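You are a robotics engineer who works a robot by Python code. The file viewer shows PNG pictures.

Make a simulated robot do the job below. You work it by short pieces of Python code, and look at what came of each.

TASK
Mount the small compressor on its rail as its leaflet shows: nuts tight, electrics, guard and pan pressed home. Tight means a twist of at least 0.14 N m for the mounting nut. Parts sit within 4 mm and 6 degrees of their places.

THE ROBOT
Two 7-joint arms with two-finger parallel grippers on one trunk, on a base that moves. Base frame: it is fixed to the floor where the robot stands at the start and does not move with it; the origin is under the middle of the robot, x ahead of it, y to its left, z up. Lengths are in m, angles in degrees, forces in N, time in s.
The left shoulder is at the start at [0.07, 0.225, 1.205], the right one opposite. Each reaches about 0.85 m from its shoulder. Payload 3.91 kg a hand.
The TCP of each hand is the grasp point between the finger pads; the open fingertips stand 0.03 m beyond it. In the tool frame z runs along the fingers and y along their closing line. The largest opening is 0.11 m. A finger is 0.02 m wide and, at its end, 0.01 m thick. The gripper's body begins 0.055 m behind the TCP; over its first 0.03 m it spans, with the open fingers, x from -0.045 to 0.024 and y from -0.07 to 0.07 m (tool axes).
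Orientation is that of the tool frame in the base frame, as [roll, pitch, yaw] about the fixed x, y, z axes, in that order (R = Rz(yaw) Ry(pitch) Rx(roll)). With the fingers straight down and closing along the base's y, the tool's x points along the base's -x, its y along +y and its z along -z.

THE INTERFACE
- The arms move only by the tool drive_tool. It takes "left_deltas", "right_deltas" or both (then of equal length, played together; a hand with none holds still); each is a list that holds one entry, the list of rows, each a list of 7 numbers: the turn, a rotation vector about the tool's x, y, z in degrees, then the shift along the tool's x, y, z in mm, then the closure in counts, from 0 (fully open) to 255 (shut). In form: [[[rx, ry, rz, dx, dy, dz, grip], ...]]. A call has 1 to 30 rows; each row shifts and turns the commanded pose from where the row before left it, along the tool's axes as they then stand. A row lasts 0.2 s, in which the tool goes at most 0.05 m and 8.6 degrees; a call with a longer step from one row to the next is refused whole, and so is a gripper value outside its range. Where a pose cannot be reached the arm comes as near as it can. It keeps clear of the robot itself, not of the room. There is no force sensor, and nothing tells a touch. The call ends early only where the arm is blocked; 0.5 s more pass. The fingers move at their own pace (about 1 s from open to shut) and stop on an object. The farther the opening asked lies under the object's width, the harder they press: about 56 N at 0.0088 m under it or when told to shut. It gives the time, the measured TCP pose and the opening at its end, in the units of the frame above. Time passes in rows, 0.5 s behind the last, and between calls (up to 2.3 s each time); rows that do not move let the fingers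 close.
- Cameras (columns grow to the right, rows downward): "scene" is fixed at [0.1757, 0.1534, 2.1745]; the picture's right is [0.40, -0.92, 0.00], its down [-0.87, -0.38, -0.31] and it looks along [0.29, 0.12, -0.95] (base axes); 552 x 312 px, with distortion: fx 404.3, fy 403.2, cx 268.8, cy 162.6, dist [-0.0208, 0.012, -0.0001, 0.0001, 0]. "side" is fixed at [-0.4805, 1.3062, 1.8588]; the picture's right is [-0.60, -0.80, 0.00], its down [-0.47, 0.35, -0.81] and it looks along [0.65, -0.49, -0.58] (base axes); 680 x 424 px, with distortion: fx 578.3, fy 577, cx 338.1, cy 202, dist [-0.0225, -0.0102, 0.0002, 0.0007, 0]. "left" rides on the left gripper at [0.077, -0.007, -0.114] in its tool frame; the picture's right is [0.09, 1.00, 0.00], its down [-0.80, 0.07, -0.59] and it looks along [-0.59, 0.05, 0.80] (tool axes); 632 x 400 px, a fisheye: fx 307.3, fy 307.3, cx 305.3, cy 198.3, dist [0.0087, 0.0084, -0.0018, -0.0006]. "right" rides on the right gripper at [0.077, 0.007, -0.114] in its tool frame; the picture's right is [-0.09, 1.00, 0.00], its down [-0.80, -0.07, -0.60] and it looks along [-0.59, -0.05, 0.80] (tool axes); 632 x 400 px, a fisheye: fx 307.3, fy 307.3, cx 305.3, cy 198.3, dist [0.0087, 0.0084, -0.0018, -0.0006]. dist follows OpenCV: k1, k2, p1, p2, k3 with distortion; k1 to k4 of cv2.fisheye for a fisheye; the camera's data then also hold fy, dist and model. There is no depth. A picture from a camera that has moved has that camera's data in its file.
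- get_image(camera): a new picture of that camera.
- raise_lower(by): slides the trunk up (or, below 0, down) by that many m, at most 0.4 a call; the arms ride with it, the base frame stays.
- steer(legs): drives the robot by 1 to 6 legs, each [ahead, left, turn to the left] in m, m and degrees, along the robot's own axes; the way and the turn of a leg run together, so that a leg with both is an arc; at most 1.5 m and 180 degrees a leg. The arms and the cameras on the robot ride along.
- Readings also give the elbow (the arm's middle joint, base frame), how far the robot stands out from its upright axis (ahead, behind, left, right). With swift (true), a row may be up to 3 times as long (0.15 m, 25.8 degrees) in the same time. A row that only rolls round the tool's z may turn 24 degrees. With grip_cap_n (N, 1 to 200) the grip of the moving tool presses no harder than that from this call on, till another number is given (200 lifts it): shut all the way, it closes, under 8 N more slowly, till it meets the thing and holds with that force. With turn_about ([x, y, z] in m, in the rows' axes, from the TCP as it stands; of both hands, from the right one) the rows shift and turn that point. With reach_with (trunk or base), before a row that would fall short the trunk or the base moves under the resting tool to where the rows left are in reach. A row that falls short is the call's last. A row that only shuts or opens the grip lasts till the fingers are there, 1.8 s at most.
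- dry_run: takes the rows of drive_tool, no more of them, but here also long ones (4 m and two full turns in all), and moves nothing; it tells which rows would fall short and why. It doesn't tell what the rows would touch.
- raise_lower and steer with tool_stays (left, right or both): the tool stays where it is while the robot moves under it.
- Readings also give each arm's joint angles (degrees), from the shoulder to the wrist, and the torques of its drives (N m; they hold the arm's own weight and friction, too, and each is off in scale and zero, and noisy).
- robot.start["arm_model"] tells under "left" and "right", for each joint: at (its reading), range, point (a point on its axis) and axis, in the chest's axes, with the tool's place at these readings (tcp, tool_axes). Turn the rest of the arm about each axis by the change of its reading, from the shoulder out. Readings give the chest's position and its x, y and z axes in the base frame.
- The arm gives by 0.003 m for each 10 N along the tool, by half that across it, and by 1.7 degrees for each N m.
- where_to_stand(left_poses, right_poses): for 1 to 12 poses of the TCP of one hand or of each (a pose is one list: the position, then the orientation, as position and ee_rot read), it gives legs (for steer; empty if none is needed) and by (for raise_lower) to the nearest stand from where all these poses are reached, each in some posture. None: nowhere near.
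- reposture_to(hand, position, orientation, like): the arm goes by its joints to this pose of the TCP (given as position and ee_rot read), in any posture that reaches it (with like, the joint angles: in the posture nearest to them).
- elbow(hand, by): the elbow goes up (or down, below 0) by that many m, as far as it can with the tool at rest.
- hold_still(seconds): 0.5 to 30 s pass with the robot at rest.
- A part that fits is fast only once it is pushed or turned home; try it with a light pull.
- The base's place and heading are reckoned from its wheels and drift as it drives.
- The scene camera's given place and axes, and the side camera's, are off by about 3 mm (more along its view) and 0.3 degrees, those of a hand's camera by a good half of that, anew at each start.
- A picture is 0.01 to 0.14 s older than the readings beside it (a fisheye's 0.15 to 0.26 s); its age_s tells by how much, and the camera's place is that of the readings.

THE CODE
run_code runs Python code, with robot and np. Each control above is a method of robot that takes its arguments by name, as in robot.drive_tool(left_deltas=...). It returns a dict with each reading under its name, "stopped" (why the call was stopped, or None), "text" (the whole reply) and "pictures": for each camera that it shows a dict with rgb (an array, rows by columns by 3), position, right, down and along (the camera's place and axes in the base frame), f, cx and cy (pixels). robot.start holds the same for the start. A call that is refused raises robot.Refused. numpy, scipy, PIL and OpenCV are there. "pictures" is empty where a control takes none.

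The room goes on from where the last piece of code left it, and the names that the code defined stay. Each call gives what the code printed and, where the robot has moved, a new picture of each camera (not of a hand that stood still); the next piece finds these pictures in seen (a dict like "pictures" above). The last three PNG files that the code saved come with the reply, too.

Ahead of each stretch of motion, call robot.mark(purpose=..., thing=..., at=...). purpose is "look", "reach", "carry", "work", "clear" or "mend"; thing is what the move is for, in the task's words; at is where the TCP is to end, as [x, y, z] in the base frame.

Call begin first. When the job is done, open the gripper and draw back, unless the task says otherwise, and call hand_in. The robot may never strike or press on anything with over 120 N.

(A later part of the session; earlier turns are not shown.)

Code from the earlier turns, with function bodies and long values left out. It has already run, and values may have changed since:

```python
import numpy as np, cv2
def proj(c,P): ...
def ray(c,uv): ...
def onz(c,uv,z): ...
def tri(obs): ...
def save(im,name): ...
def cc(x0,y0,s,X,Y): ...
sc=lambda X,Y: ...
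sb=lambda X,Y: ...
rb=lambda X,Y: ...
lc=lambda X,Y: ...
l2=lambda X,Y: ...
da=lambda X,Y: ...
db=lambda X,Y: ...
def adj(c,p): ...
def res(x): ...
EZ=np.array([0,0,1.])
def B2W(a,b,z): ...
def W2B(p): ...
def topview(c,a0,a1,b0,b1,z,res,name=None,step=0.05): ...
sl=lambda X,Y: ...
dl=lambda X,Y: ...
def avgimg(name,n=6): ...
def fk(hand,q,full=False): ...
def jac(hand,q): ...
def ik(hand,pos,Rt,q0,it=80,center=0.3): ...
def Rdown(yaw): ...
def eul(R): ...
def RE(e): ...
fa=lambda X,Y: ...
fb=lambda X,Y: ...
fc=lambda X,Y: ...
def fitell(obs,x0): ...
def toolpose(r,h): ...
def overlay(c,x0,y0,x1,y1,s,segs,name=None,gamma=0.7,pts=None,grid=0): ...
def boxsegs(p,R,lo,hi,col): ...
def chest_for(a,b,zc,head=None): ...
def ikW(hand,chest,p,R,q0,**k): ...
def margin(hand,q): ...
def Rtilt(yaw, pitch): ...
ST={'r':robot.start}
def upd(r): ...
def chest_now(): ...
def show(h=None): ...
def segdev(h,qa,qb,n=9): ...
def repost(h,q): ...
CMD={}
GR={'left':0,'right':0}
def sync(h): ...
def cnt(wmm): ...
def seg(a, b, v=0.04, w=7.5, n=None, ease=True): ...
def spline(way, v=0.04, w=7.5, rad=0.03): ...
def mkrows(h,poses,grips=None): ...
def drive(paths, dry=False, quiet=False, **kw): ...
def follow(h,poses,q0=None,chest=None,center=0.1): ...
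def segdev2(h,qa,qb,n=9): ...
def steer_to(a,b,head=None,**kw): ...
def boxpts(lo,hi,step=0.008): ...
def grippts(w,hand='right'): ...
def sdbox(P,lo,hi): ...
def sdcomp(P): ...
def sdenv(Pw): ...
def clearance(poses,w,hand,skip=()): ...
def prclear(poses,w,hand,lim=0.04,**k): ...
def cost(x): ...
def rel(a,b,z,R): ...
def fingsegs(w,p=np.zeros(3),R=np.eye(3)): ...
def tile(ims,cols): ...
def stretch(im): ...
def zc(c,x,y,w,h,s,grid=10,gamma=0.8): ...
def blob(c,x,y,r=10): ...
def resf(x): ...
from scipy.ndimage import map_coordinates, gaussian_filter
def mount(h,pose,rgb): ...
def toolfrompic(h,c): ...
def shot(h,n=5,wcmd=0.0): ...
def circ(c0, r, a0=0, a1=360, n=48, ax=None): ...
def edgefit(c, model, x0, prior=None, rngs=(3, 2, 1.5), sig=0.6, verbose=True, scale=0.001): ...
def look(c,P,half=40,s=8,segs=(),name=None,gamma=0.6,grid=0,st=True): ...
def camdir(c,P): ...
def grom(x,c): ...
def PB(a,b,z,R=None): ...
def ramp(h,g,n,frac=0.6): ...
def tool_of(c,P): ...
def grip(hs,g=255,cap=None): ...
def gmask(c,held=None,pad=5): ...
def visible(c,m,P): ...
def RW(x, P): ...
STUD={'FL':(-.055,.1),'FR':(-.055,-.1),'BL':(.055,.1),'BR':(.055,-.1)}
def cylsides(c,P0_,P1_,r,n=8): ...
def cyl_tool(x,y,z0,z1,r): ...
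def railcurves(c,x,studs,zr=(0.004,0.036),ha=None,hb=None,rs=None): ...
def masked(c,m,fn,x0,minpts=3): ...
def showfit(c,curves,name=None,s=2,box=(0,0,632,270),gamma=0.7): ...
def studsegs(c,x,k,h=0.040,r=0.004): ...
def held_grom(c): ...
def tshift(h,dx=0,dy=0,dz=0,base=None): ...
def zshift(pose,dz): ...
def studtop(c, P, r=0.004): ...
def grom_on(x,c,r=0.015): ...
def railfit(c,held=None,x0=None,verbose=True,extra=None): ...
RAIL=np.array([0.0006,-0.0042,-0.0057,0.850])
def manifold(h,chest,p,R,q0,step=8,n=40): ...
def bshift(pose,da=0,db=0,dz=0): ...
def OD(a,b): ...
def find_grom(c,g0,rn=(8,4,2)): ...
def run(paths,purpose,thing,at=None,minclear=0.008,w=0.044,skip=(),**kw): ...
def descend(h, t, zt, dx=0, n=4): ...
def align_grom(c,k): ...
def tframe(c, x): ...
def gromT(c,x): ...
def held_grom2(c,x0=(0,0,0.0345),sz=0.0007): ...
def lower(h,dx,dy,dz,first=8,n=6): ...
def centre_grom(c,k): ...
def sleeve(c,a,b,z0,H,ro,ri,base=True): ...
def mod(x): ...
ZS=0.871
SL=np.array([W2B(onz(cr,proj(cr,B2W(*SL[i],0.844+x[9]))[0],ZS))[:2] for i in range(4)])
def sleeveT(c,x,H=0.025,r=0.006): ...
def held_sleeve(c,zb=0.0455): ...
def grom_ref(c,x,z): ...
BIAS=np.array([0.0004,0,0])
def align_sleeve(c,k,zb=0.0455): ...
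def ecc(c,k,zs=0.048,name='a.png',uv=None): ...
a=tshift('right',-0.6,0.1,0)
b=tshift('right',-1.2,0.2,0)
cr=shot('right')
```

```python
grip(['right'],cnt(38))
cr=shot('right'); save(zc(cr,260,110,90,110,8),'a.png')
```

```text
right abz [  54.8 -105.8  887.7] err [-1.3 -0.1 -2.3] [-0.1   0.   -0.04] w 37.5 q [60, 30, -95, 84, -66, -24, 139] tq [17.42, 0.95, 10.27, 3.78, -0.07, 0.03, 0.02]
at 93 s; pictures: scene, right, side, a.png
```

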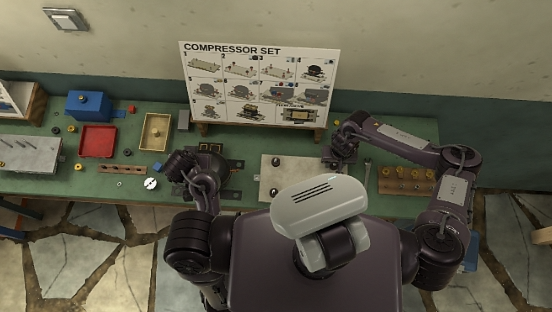

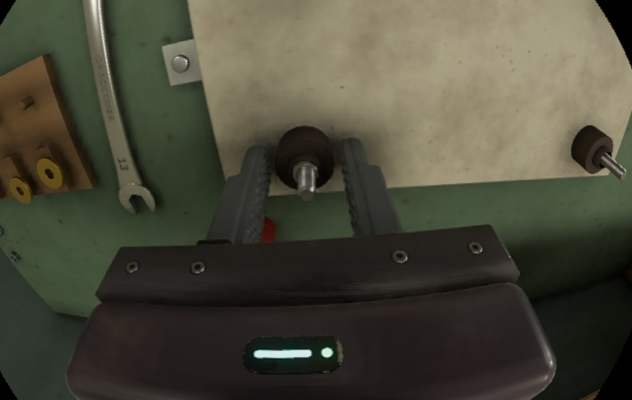

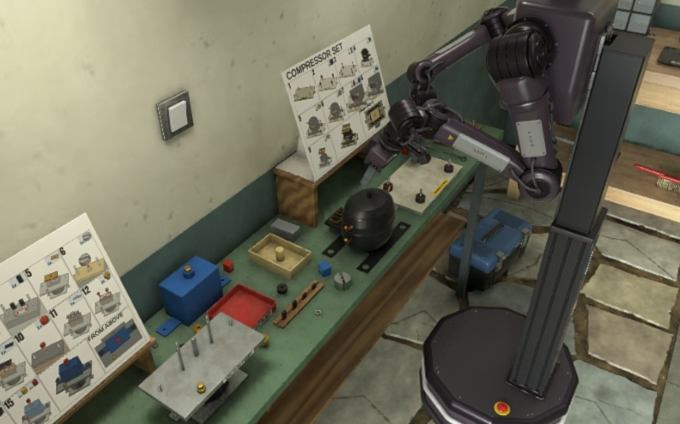

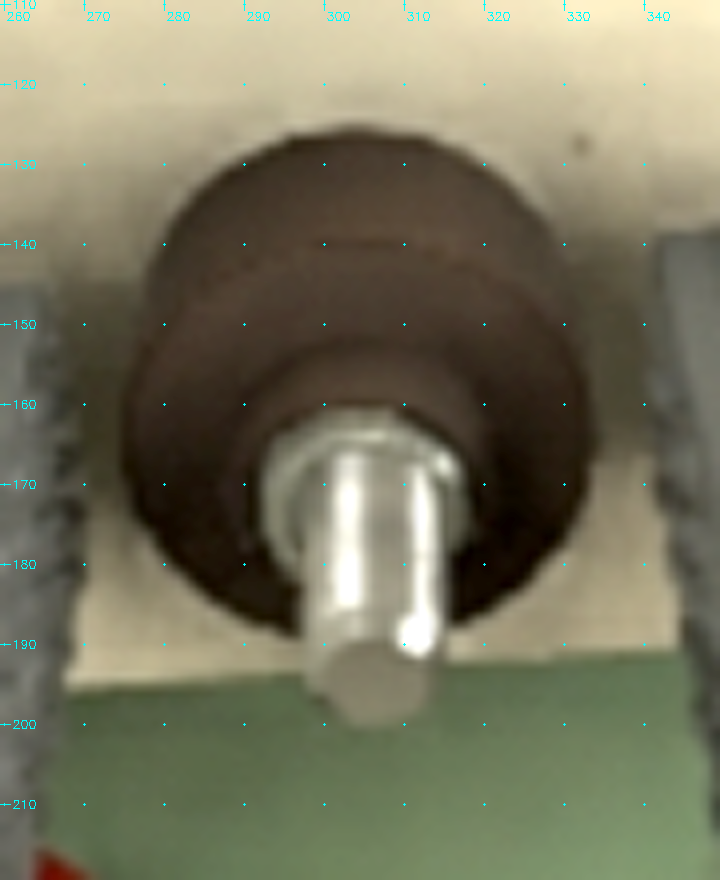

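```python
def find_sleeve(c,s0):
    # the dark bore and the bright rim near the expected place
    u,v=proj(c,B2W(s0[0],s0[1],ZS))[0]; best=None
    g=gaussian_filter(c['rgb'].astype(float).min(2),0.6)
    for da in np.arange(-4,4.1,0.4):
        for db in np.arange(-4,4.1,0.4):
            P=B2W(s0[0]+da/1000,s0[1]+db/1000,ZS); f=lambda r:map_coordinates(g,proj(c,circ(P,r,0,345,24)).T[::-1],order=1).mean()
            sc_=2*f(0.0053)-f(0.0035)-f(0.007)
            if best is None or sc_>best[0]: best=(sc_,s0[0]+da/1000,s0[1]+db/1000)
    ring=lambda y:[circ(B2W(y[0],y[1],ZS),0.006,0,345,24),circ(B2W(y[0],y[1],ZS),0.0045,0,345,24)]
    x=edgefit(c,ring,best[1:],rngs=(1.2,0.8),sig=0.3); t=tool_of(c,B2W(*x,ZS))*1000; print('sleeve',(x*1000).round(2),'in tool',t.round(2))
    look(c,B2W(*x,ZS),30,8,ring(x),'b.png'); return t
def fetch_sleeve(i,name):
    s=SL[i]; p0=CMD['right']
    pr=spline([p0,zshift(p0,(0.938-p0[0][2])*1000),PB(s[0],s[1],0.938),PB(s[0],s[1],0.914)],v=0.035,rad=0.02)
    run({'right':(pr,[GR['right']]*3+[cnt(24)]*(len(pr)-3))},'reach',name,B2W(*s,0.891))
    return find_sleeve(shot('right'),s)
def carry_sleeve(t,k,name):
    run({'right':(descend('right',t,20.5,n=3),None)},'reach',name,w=0.026)
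    c0=shot('right'); t0=find_sleeve(c0,W2B(c0['tool'][0])[:2])
    grip(['right'],255,12)
    q=OD(*STUD[k]); p0=CMD['right']
    pr=spline([p0,zshift(p0,58),PB(q[0],q[1]-0.015,0.956),PB(q[0],q[1],0.954),PB(q[0],q[1],0.944)],v=0.035,rad=0.015)
    run({'right':(pr,255)},'carry',name,B2W(*q,0.904),w=0.012)
    return t0
t=fetch_sleeve(1,'second sleeve')
```

```text
clear right {'stand': (23, 'body', 0)}
dry: every row is in reach
right abz [  -7.4 -335.4  911.5] err [-0.3 -0.9 -2.5] [-0.    0.   -0.04] w 28.5 q [58, 69, -96, 100, -56, -17, 116] tq [11.36, 4.98, 9.53, 2.91, -0.04, 0.1, 0.16]
  fit rms px 0.34 used [24, 23]
sleeve [  -7.42 -334.73] in tool [ 0.19  0.71 40.95]
at 97 s; pictures: scene, right, side, b.png
```

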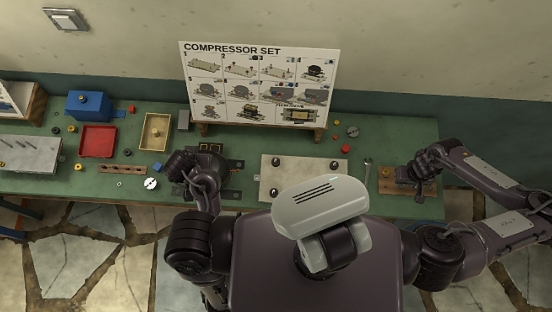

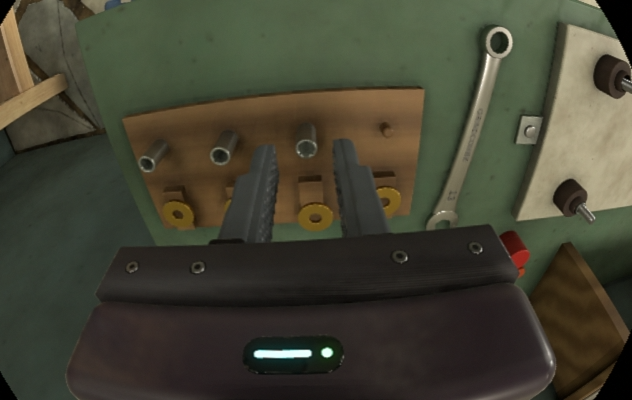

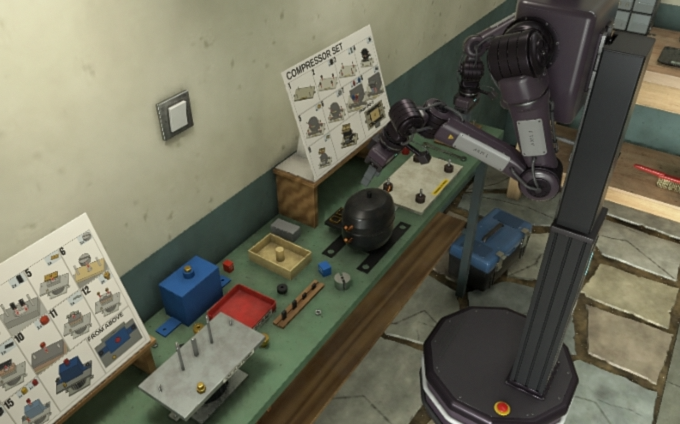

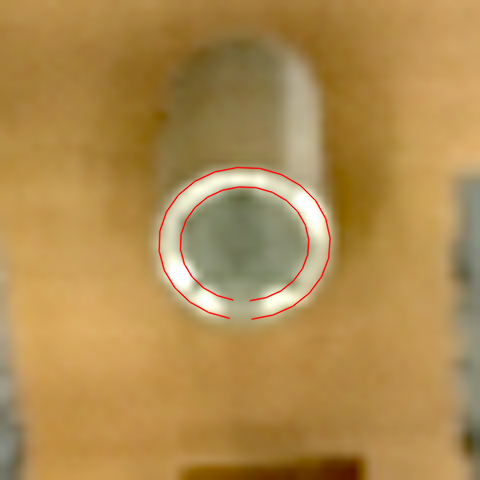

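```python
t0=carry_sleeve(t,'BL','second sleeve')
cr=shot('right'); d=align_sleeve(cr,'BL',(t0[2]+25)/1000); print(d)
```

```text
clear right {'bench': (24, 'tip', 3)}
dry: every row is in reach
right abz [  -6.7 -334.9  892. ] err [ 0.5 -1.1 -1.6] [-0.3   0.1  -0.14] w 26.2 q [56, 67, -97, 97, -53, -17, 115] tq [11.8, 4.23, 9.38, 2.57, -0.05, 0.03, 0.08]
  fit rms px 0.24 used [21, 19]
sleeve [  -6.82 -335.04] in tool [-1.04 -0.45 21.  ]
right abz [  -6.9 -335.   892.5] err [ 0.4 -1.2 -1.1] [-0.2   0.   -0.14] w 11.1 q [56, 67, -97, 97, -53, -17, 115] tq [11.83, 4.81, 9.24, 2.65, -0.02, 0.11, 0.03]
clear right {'stand': (23, 'body', 15)}
dry: every row is in reach
right abz [ 54.7  95.7 942.7] err [-1.5  0.3 -1.3] [-0.1   0.   -0.04] w 11.1 q [66, -4, -96, 64, -75, -19, 156] tq [18.85, -2.46, 10.13, 3.25, -0.04, 0.05, 0.12]
  fit rms px 0.16 used [39, 16, 8, 6]
rail [ -0.41  -5.7   -5.35 849.87]
  fit rms px 0.16 used [20, 8, 8]
stud [ 55.52  94.01 891.67] grommet [56.09 93.55]
  fit rms px 0.77 used [11, 11]
sleeve x -0.32 tilt 1.0
stud top in tool [-0.17 -1.91 51.83] grommet in tool [-0.73 -2.37 51.83]
[ 0.15336099 -1.91411959  5.83600856]
at 105 s; pictures: scene, right, side, b.png, a.png
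```

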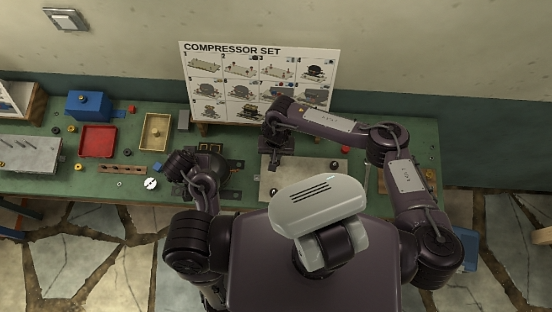

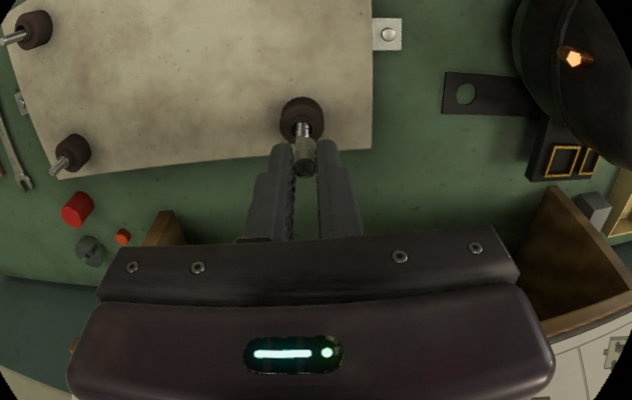

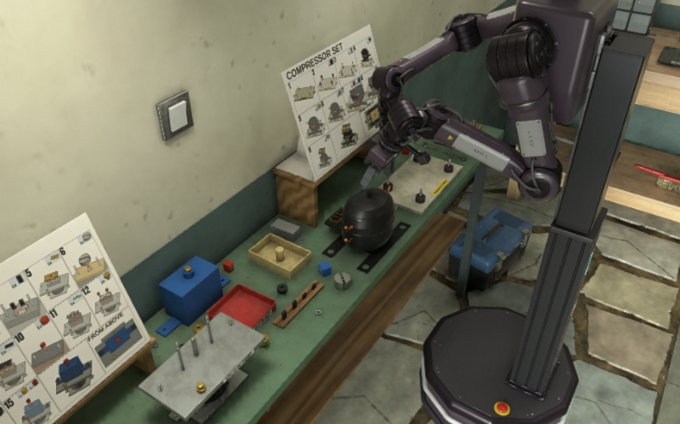

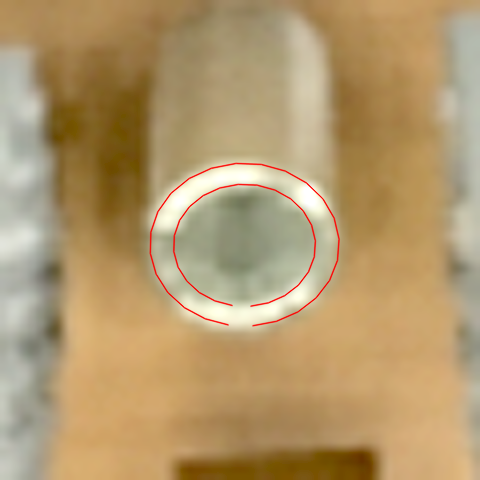

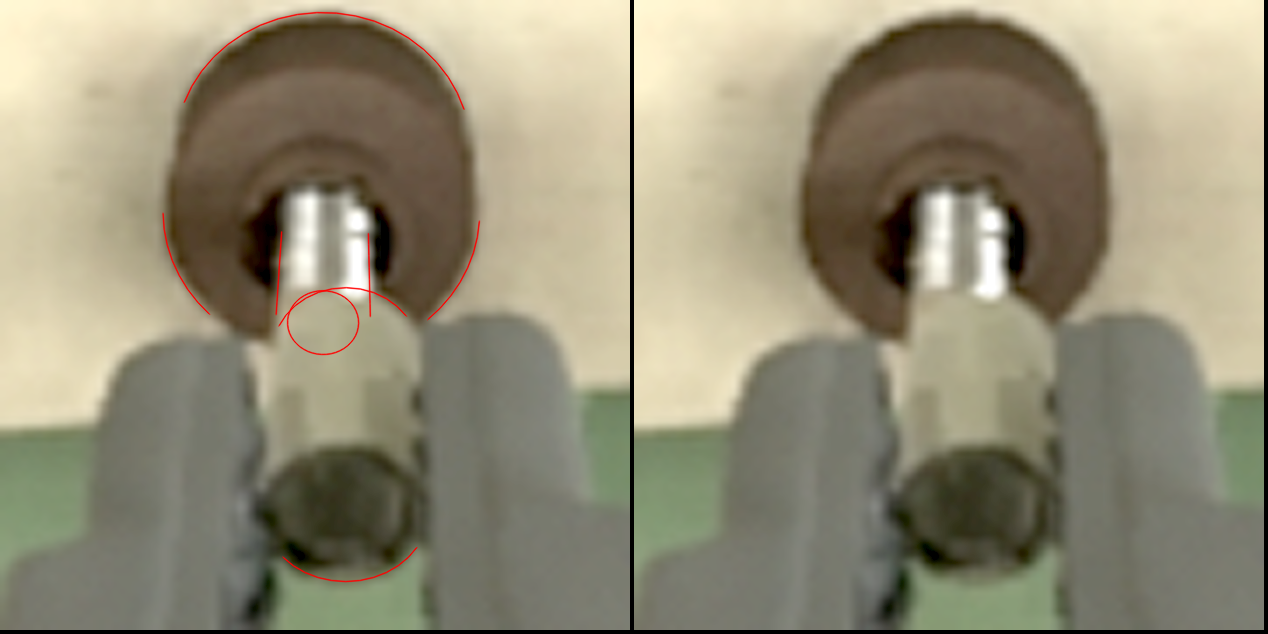

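```python
def onto(dx,dy,depth=21.5):
    a=tshift('right',dx,dy,2); b=tshift('right',dx,dy,depth); drive({'right':([a]+seg(a,b,n=5),255)})
def gapcheck(k,sx):
    c=shot('right')
    x,mod=railfit(c,cyl_tool(0,0,0.02,0.047,0.007),extra=[circ(RW(RAIL,[*STUD[j],z])[0],0.018) for j in STUD for z in(0,0.02,0.04)],verbose=False)
    s=W2B(RW(x,[*STUD[k],0.023])[0])+BIAS
    def gm(y):
        P=B2W(y[0],y[1],x[3]); d=camdir(c,P); return [circ(P,0.015,d-75,d+75,24),circ(P+EZ*0.017,0.015,d+60,d+85,5),circ(P+EZ*0.017,0.015,d-85,d-60,5)]
    g=edgefit(c,gm,s[:2],rngs=(3,2),verbose=False)
    T=lambda v:(tool_of(c,B2W(v[0],v[1],s[2]))*1000).round(2); print('in tool at the rim: stud',T(s),'grommet',T(g),'sleeve x',sx)
    save(zc(c,265,100,80,100,8),'a.png'); return T(s),T(g)
onto(0.6,-2.1); s_,g_=gapcheck('BL',-1.0)
```

```text
right abz [ 56.3  92.7 923.8] err [ 0.7 -0.7  1.3] [-0.2  -0.2   0.06] w 11.2 q [65, -4, -97, 62, -73, -20, 154] tq [14.52, -1.96, 6.82, 2.99, 0.29, 0.01, 0.13]
in tool at the rim: stud [ 0.04  2.03 51.9 ] grommet [-0.5   1.57 51.9 ] sleeve x -1.0
at 106 s; pictures: scene, right, side, a.png
```

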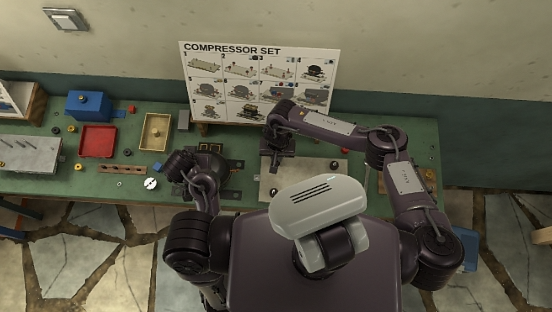

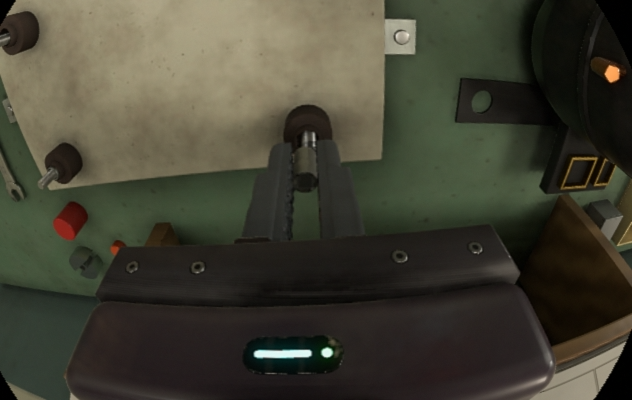

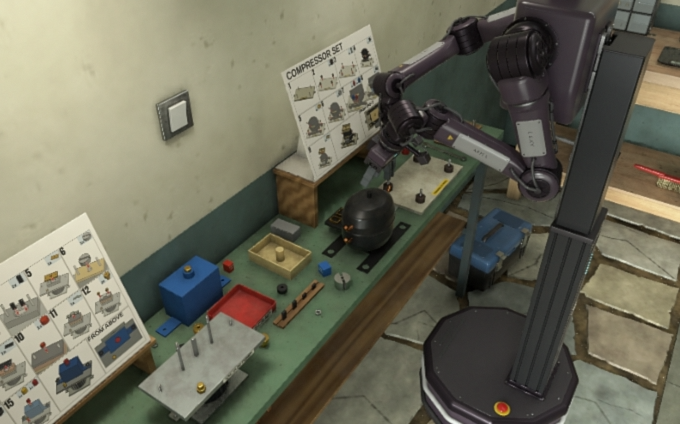

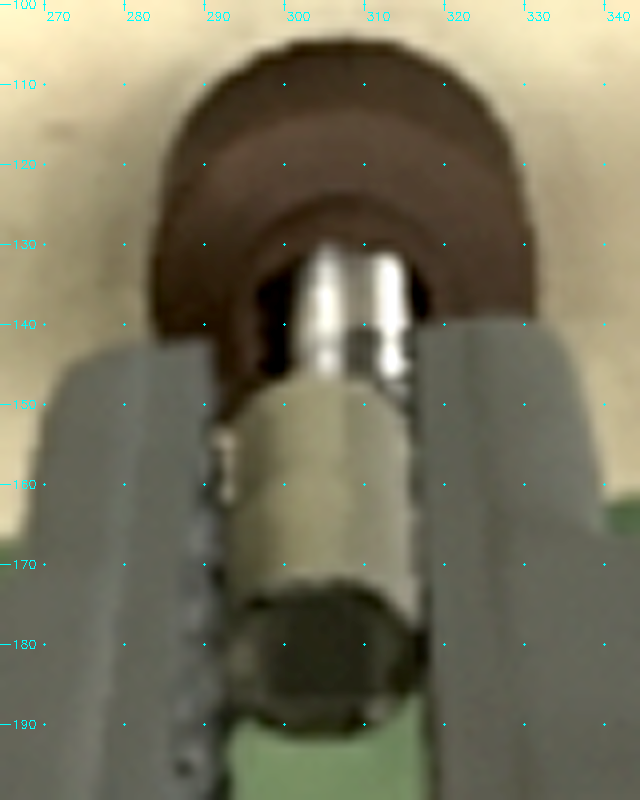

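```python
robot.mark(purpose='mend',thing='second sleeve',at=tshift('right',1,1.5,18)[0].tolist())
drive({'right':([tshift('right',0,0,-6),tshift('right',0.6,1.4,-7),tshift('right',0.6,1.4,-4.5)],255)})
cr=shot('right'); d=align_sleeve(cr,'BL',0.033); print(d)
```

```text
right abz [ 53.3  94.5 926.8] err [-1.6 -0.2 -0.2] [-0.1  -0.1   0.06] w 11.2 q [66, -4, -98, 63, -72, -18, 155] tq [17.74, -2.59, 9.85, 3.08, 0.04, 0.1, 0.09]
  fit rms px 0.14 used [38, 16, 9, 3]
rail [ -0.51  -5.08  -7.15 849.04]
  fit rms px 0.14 used [20, 3, 5]
stud [ 55.6   94.52 890.84] grommet [56.31 94.12]
  fit rms px 0.29 used [11, 10]
sleeve x -0.33 tilt 1.3
stud top in tool [-1.65  0.06 35.47] grommet in tool [-2.35 -0.33 35.47]
[-1.31263263  0.06308422  2.46786615]
at 107 s; pictures: scene, side, a.png
```

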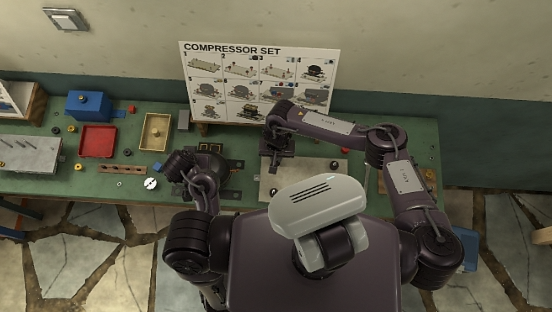

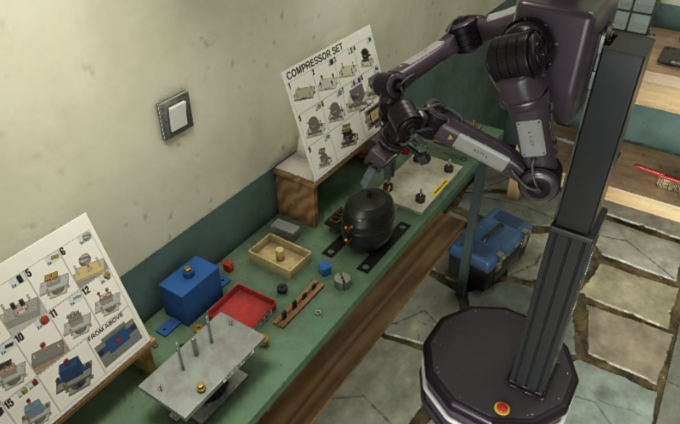

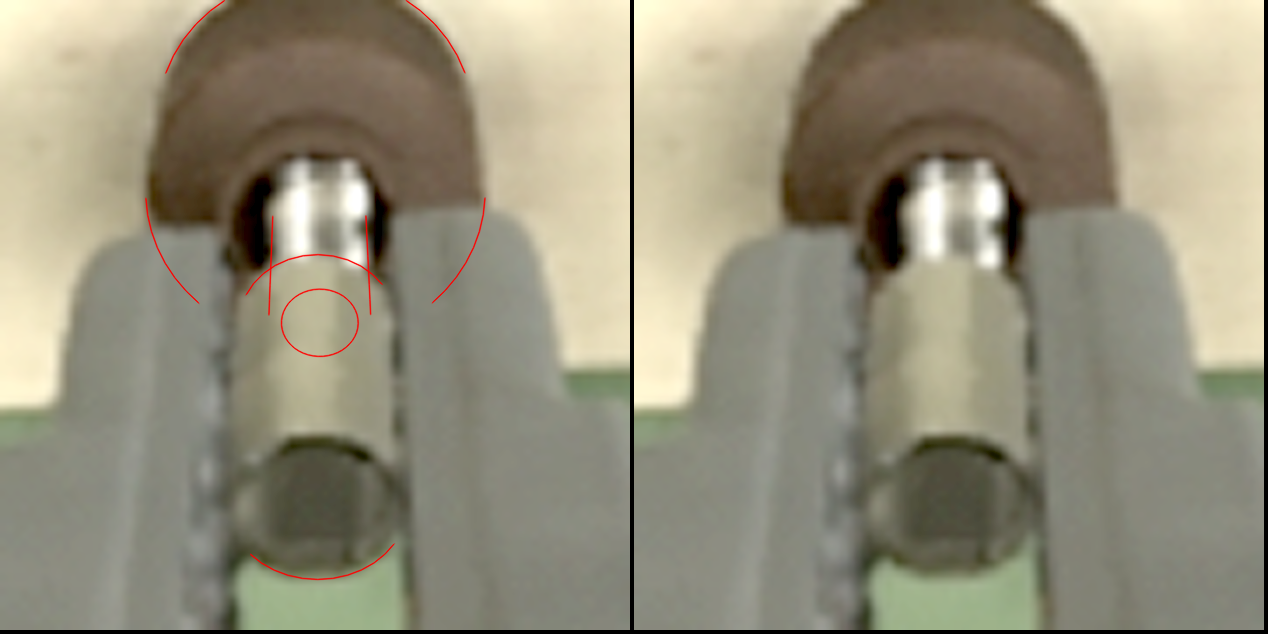

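```python
drive({'right':([tshift('right',-0.2,0.2,2.5),tshift('right',-0.2,0.2,5.5)],255)})
cr=shot('right'); d=align_sleeve(cr,'BL',0.033); print(d)
```

```text
right abz [ 55.2  94.9 921.1] err [-0.  -0.  -0.4] [-0.2  -0.2   0.06] w 11.2 q [65, -4, -99, 62, -72, -19, 155] tq [16.38, -2.6, 9.28, 3.76, -0.2, 0.29, 0.13]
  fit rms px 0.14 used [41, 16, 9]
rail [ -0.54  -4.9   -7.65 849.8 ]
  fit rms px 0.12 used [20, 4, 2]
stud [ 55.62  94.68 891.6 ] grommet [56.22 94.16]
  fit rms px 0.43 used [11, 11]
sleeve x -0.3 tilt 1.5
stud top in tool [-0.51 -0.04 29.35] grommet in tool [-1.11 -0.56 29.35]
[-0.20980065 -0.04490414 -3.65439805]
at 108 s; pictures: scene, right, side, a.png
```

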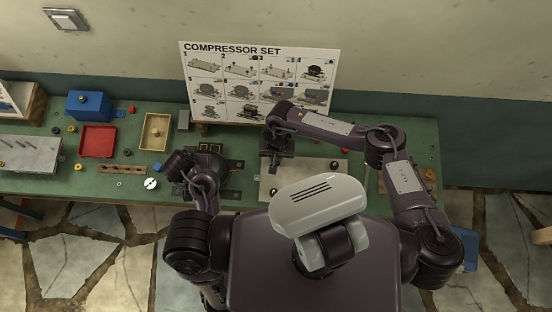

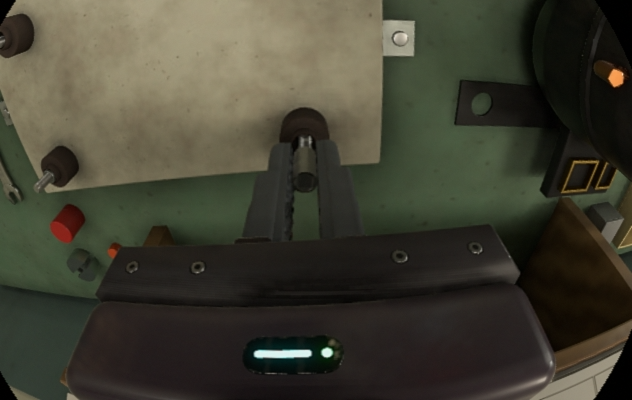

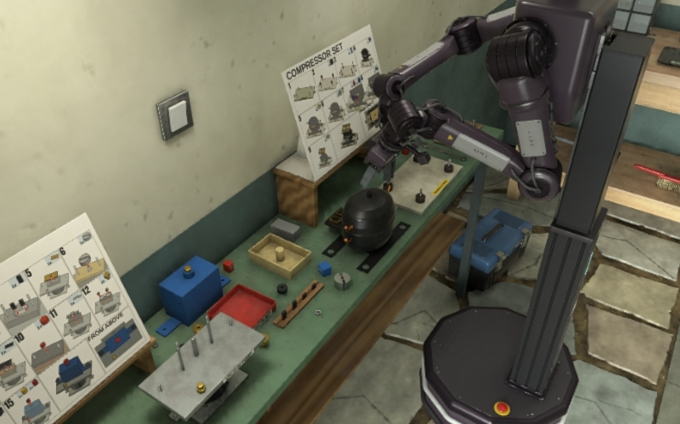

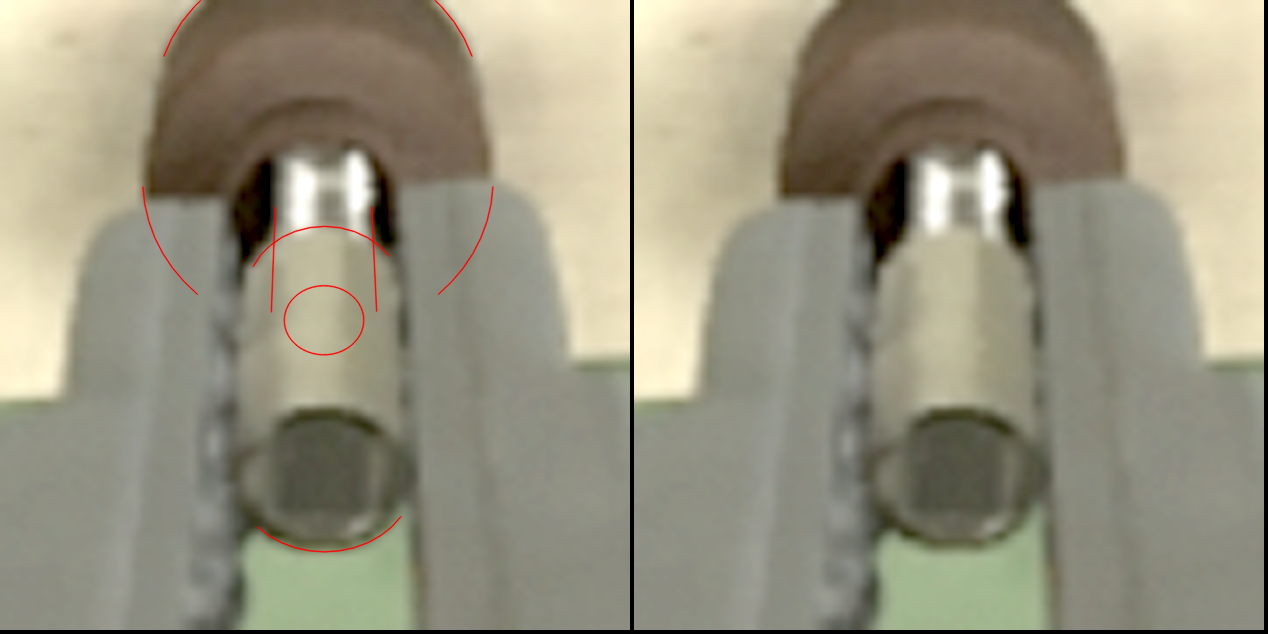

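```python
a=tshift('right',-0.5,-0.4,5); b=tshift('right',-0.6,-0.5,17.7)
robot.mark(purpose='carry',thing='second sleeve',at=b[0].tolist())
drive({'right':([a]+seg(a,b,n=4),255)})
c1=shot('right')
grip(['right'],cnt(24))
cr=shot('right'); save(tile([zc(c1,260,110,90,110,7),zc(cr,260,110,90,110,7)],2),'a.png')
```

```text
right abz [ 56.3  94.4 905. ] err [ 0.5 -0.   1.2] [-0.2  -0.2  -0.14] w 11.2 q [64, -5, -100, 58, -70, -19, 152] tq [14.81, -3.22, 6.9, 2.1, -0.23, 0.21, 0.08]
right abz [ 54.8  94.4 902.3] err [-1.  -0.  -1.5] [-0.1  -0.1  -0.14] w 24.7 q [64, -5, -100, 58, -69, -19, 152] tq [17.9, -3.25, 9.39, 2.62, 0.01, 0.11, 0.13]
at 111 s; pictures: scene, right, side, a.png
```

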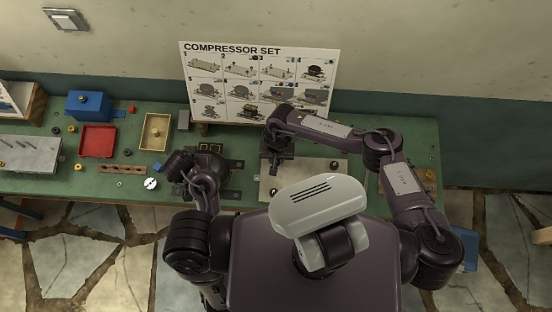

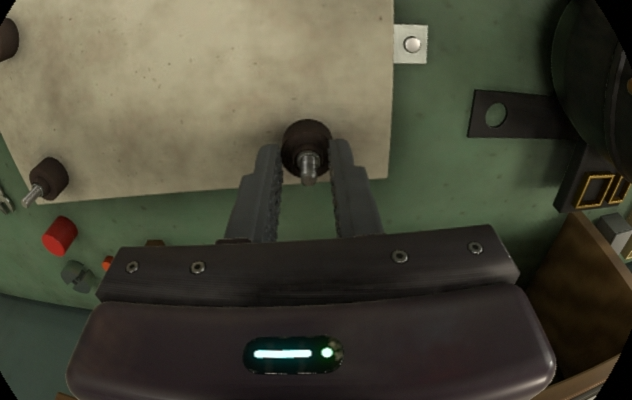

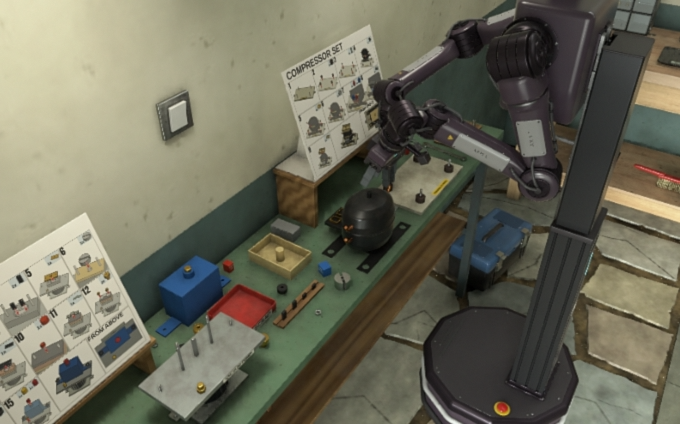

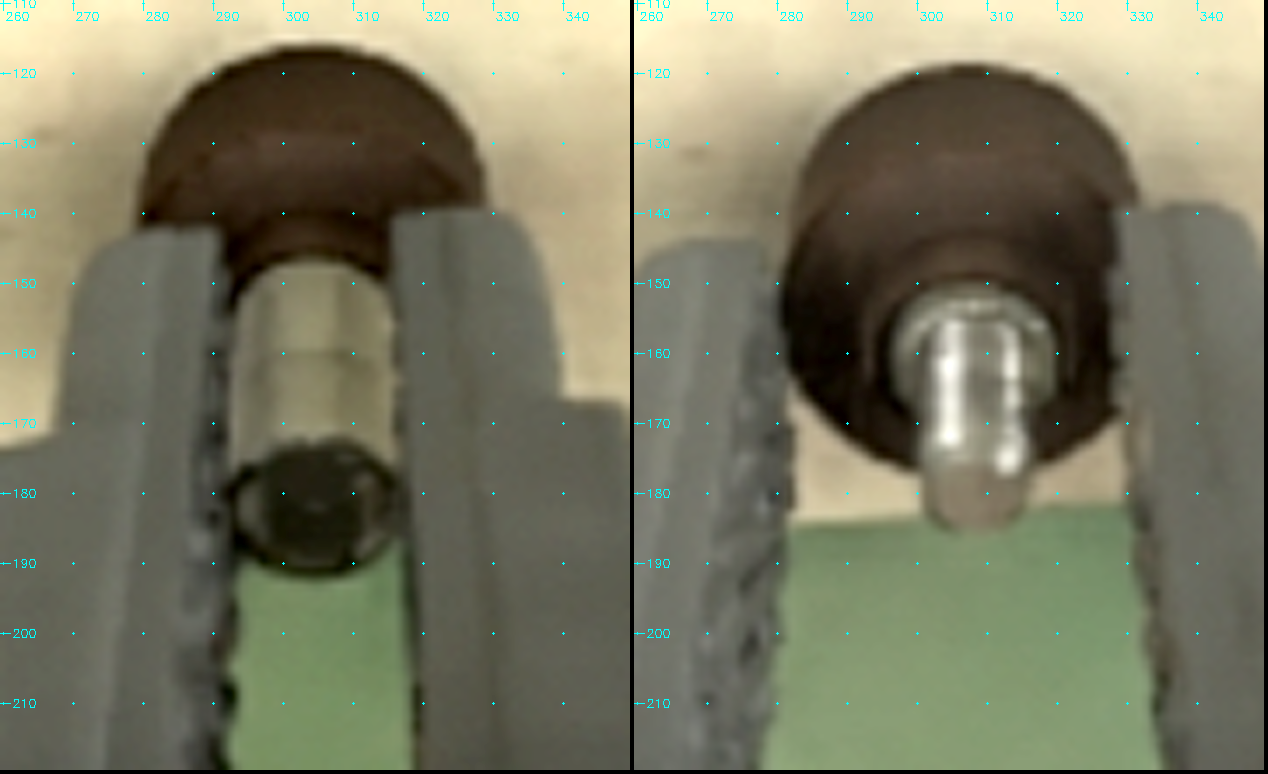

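```python
def carry_sleeve(t,k,name):
    run({'right':(descend('right',t,20.5,n=3),None)},'reach',name,w=0.026)
    c0=shot('right'); t0=find_sleeve(c0,W2B(c0['tool'][0])[:2])
    grip(['right'],255,12)
    q=OD(*STUD[k])+[t0[0]/1000,0]; p0=CMD['right']
    pr=spline([p0,zshift(p0,58),PB(q[0],q[1]-0.015,0.966),PB(q[0],q[1],0.965),PB(q[0],q[1],0.949)],v=0.035,rad=0.012)
    run({'right':(pr,255)},'carry',name,B2W(*q,0.904),w=0.012)
    return t0
t=fetch_sleeve(2,'third sleeve')
assert np.abs(t[:2]).max()<4
t0=carry_sleeve(t,'FL','third sleeve')
cr=shot('right'); d=align_sleeve(cr,'FL',(t0[2]+25)/1000); print(d)
```

```text
clear right {'stand': (23, 'body', 0)}
dry: every row is in reach
right abz [  -8.1 -385.7  912.3] err [-0.7 -0.8 -1.7] [-0.2  -0.1  -0.14] w 24.7 q [62, 74, -101, 96, -53, -11, 110] tq [11.62, 4.36, 9.67, 2.38, -0.07, -0.02, 0.13]
  fit rms px 0.24 used [24, 24]
sleeve [  -6.67 -383.46] in tool [-0.77  3.19 41.1 ]
clear right {'bench': (23, 'tip', 3)}
dry: every row is in reach
right abz [  -7.3 -382.6  891.2] err [-0.7 -0.9 -2.2] [-0.2  -0.1  -0.14] w 24.7 q [61, 70, -104, 93, -49, -11, 109] tq [11.05, 4.51, 9.09, 1.75, 0.05, 0.07, 0.07]
  fit rms px 0.29 used [18, 22]
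sleeve [  -9.02 -384.09] in tool [ 1.86 -1.4  20.35]
right abz [  -7.  -383.1  891.2] err [-0.4 -1.4 -2.2] [ 0.1   0.1  -0.04] w 11.2 q [62, 70, -104, 93, -50, -12, 110] tq [11.04, 2.97, 8.54, 3.19, 0.01, 0.41, 0.09]
clear right {}
dry: right hand would fall short: row 15, 16 (row 15: joint 5, 7 at its end (1 is at the shoulder); short by 0.033 m and 0.0 degrees; another posture of the arm reaches the last pose; with reach_with the robot looks for a place from which the rows are in reach)
Traceback (most recent call last):
  File "code67", line 12, in <module>
    t0=carry_sleeve(t,'FL','third sleeve')
  File "code67", line 8, in carry_sleeve
    run({'right':(pr,255)},'carry',name,B2W(*q,0.904),w=0.012)
    ~~~^^^^^^^^^^^^^^^^^^^^^^^^^^^^^^^^^^^^^^^^^^^^^^^^^^^^^^^
  File "code42", line 6, in run
    if 'every row' not in r['text']: raise RuntimeError('not in reach')
                                     ^^^^^^^^^^^^^^^^^^^^^^^^^^^^^^^^^^
RuntimeError: not in reach
at 118 s; pictures: scene, right, side, b.png
```

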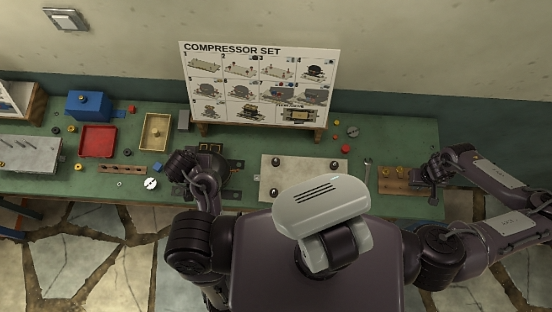

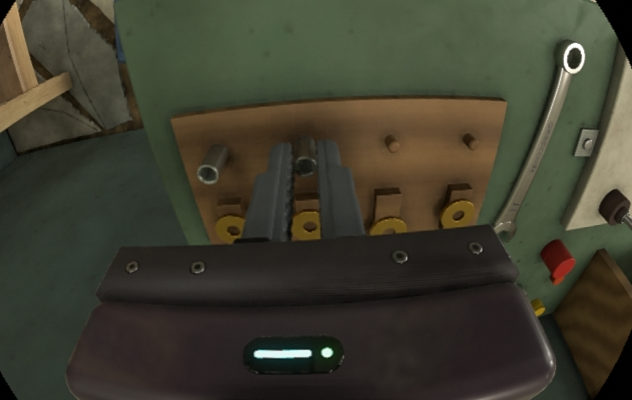

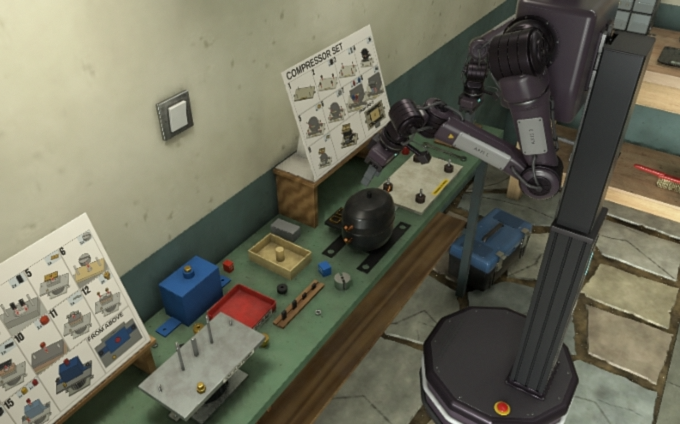

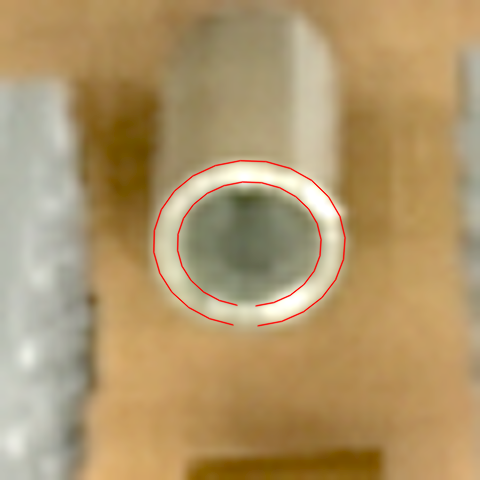

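```python
t0=np.array([1.86,0,20.35])
def carry_to(k,name,t0,yaw=0):
    R=Rdown(yaw); q=W2B(B2W(*OD(*STUD[k]),0)-R@[t0[0]/1000,0,0]); p0=CMD['right']
    pr=spline([p0,zshift(p0,58),PB(q[0],q[1]-0.015,0.966,R),PB(q[0],q[1],0.965,R),PB(q[0],q[1],0.949,R)],v=0.035,rad=0.012)
    run({'right':(pr,255)},'carry',name,B2W(q[0],q[1],0.904),w=0.012)
carry_to('FL','third sleeve',t0,35)
cr=shot('right'); d=align_sleeve(cr,'FL',(t0[2]+25)/1000); print(d)
```

```text
clear right {}
dry: every row is in reach
right abz [-54.2  98.1 950. ] err [-1.9  0.9  1. ] [ 0.1  -0.1   0.06] w 11.2 q [73, -4, -110, 88, -70, -17, 147] tq [15.63, -2.35, 11.22, 3.02, -0.02, 0.02, 0.15]
  fit rms px 0.23 used [39, 4, 8, 25, 15]
rail [ -0.22  -4.48  -6.14 850.94]
  fit rms px 0.13 used [20, 8, 8]
stud [-54.2   95.86 892.74] grommet [-53.91  95.77]
  fit rms px 0.4 used [11, 11]
sleeve x 0.6 tilt 1.2
stud top in tool [ 1.43 -1.16 57.33] grommet in tool [ 1.24 -1.4  57.33]
[ 0.8217268  -1.15845597 11.98370992]
at 122 s; pictures: scene, right, side, a.png
```

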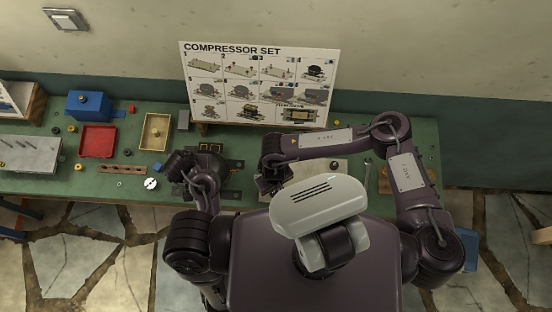

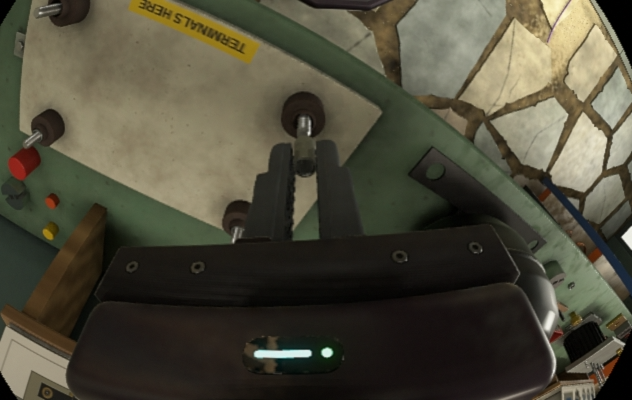

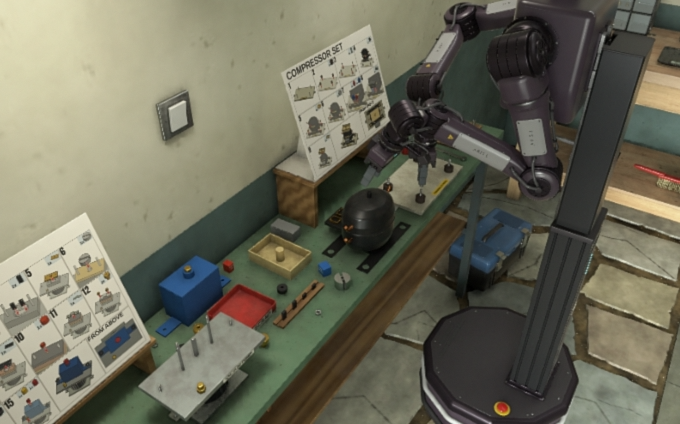

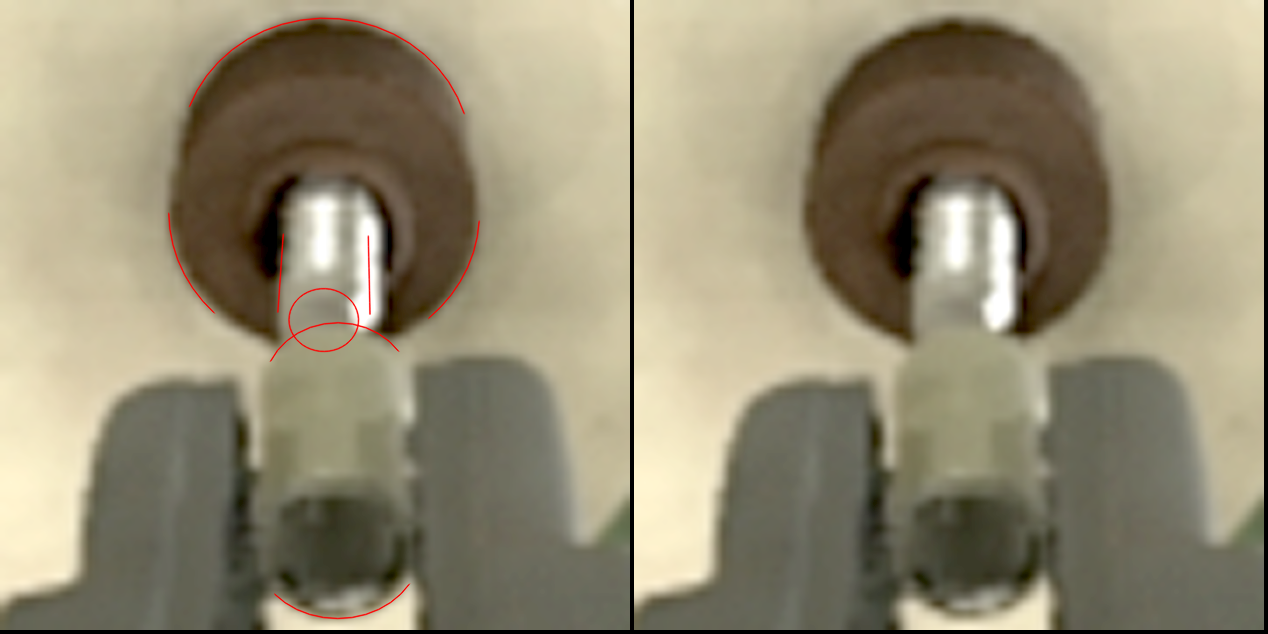

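```python
drive({'right':([tshift('right',0.9,-0.9,4),tshift('right',0.9,-0.9,7),tshift('right',0.9,-0.9,9.5)],255)})
cr=shot('right'); d=align_sleeve(cr,'FL',(t0[2]+25)/1000); print(d)
```

```text
right abz [-52.7  97.4 938.5] err [-0.2  1.5 -1. ] [ 0.1  -0.1   0.06] w 11.2 q [72, -4, -111, 87, -69, -17, 146] tq [15.22, -1.63, 11.05, 2.92, -0.08, -0.01, 0.1]
  fit rms px 0.17 used [38, 5, 7, 26, 15]
rail [ -0.15  -3.92  -6.09 849.12]
  fit rms px 0.15 used [20, 8, 8]
stud [-54.14  96.42 890.92] grommet [-53.95  96.36]
  fit rms px 0.49 used [12, 11]
sleeve x 0.54 tilt 1.4
stud top in tool [ 1.17 -0.2  47.96] grommet in tool [ 1.05 -0.35 47.96]
[ 0.63123293 -0.19737186  2.60860303]
at 123 s; pictures: scene, right, side, a.png
```

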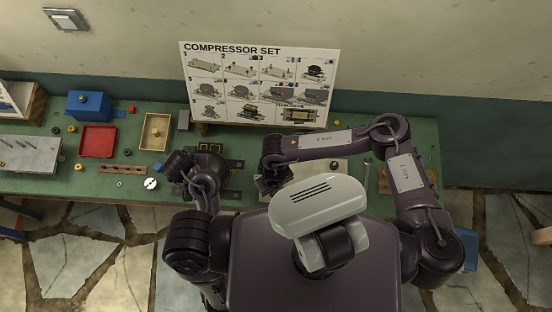

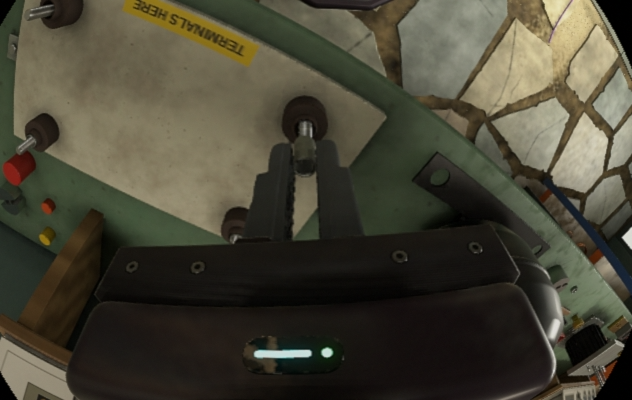

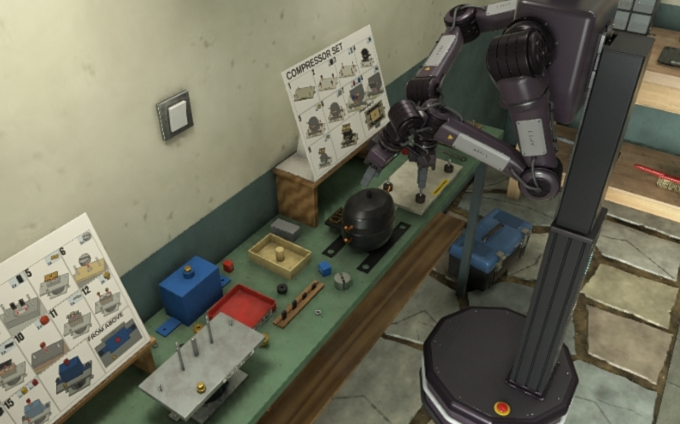

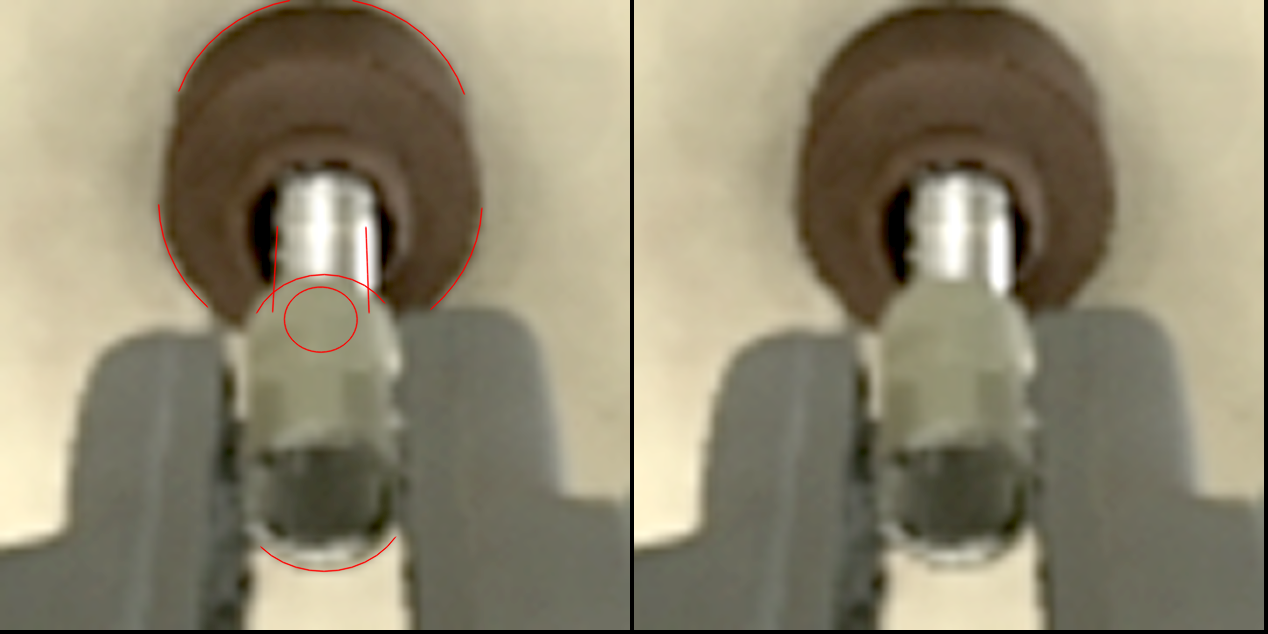

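```python
def zerr(h='right'): return (toolpose(ST['r'],h)[0][2]-CMD[h][0][2])*1000
z0=zerr(); drive({'right':([tshift('right',0.6,0,2),tshift('right',0.6,0,4),tshift('right',0.6,0,6.5)],255)})
c=shot('right'); h=held_sleeve(c,(t0[2]+25)/1000)
assert zerr()-z0<1.5 and abs(h[0]-0.00054)<0.0006
drive({'right':(seg(CMD['right'],tshift('right',0,0,12.5),n=3),255)})
s_,g_=gapcheck('FL',0.5)
```

```text
right abz [-54.5  95.5 932.3] err [-1.4 -0.1 -0.7] [ 0.   -0.2   0.06] w 11.2 q [71, -4, -112, 86, -68, -18, 145] tq [14.19, -1.31, 8.95, 3.05, -0.39, 0.01, 0.08]
  fit rms px 0.47 used [12, 12]
sleeve x 0.36 tilt 0.7
right abz [-53.1  95.4 919.5] err [-0.1 -0.1 -1. ] [-0.   -0.4  -0.04] w 11.2 q [70, -4, -112, 85, -67, -18, 143] tq [13.95, -0.87, 7.25, 3.07, -1.1, 0.01, 0.1]
in tool at the rim: stud [ 1.07  0.54 49.05] grommet [ 0.37  0.01 49.05] sleeve x 0.5
at 125 s; pictures: scene, right, side, a.png
```

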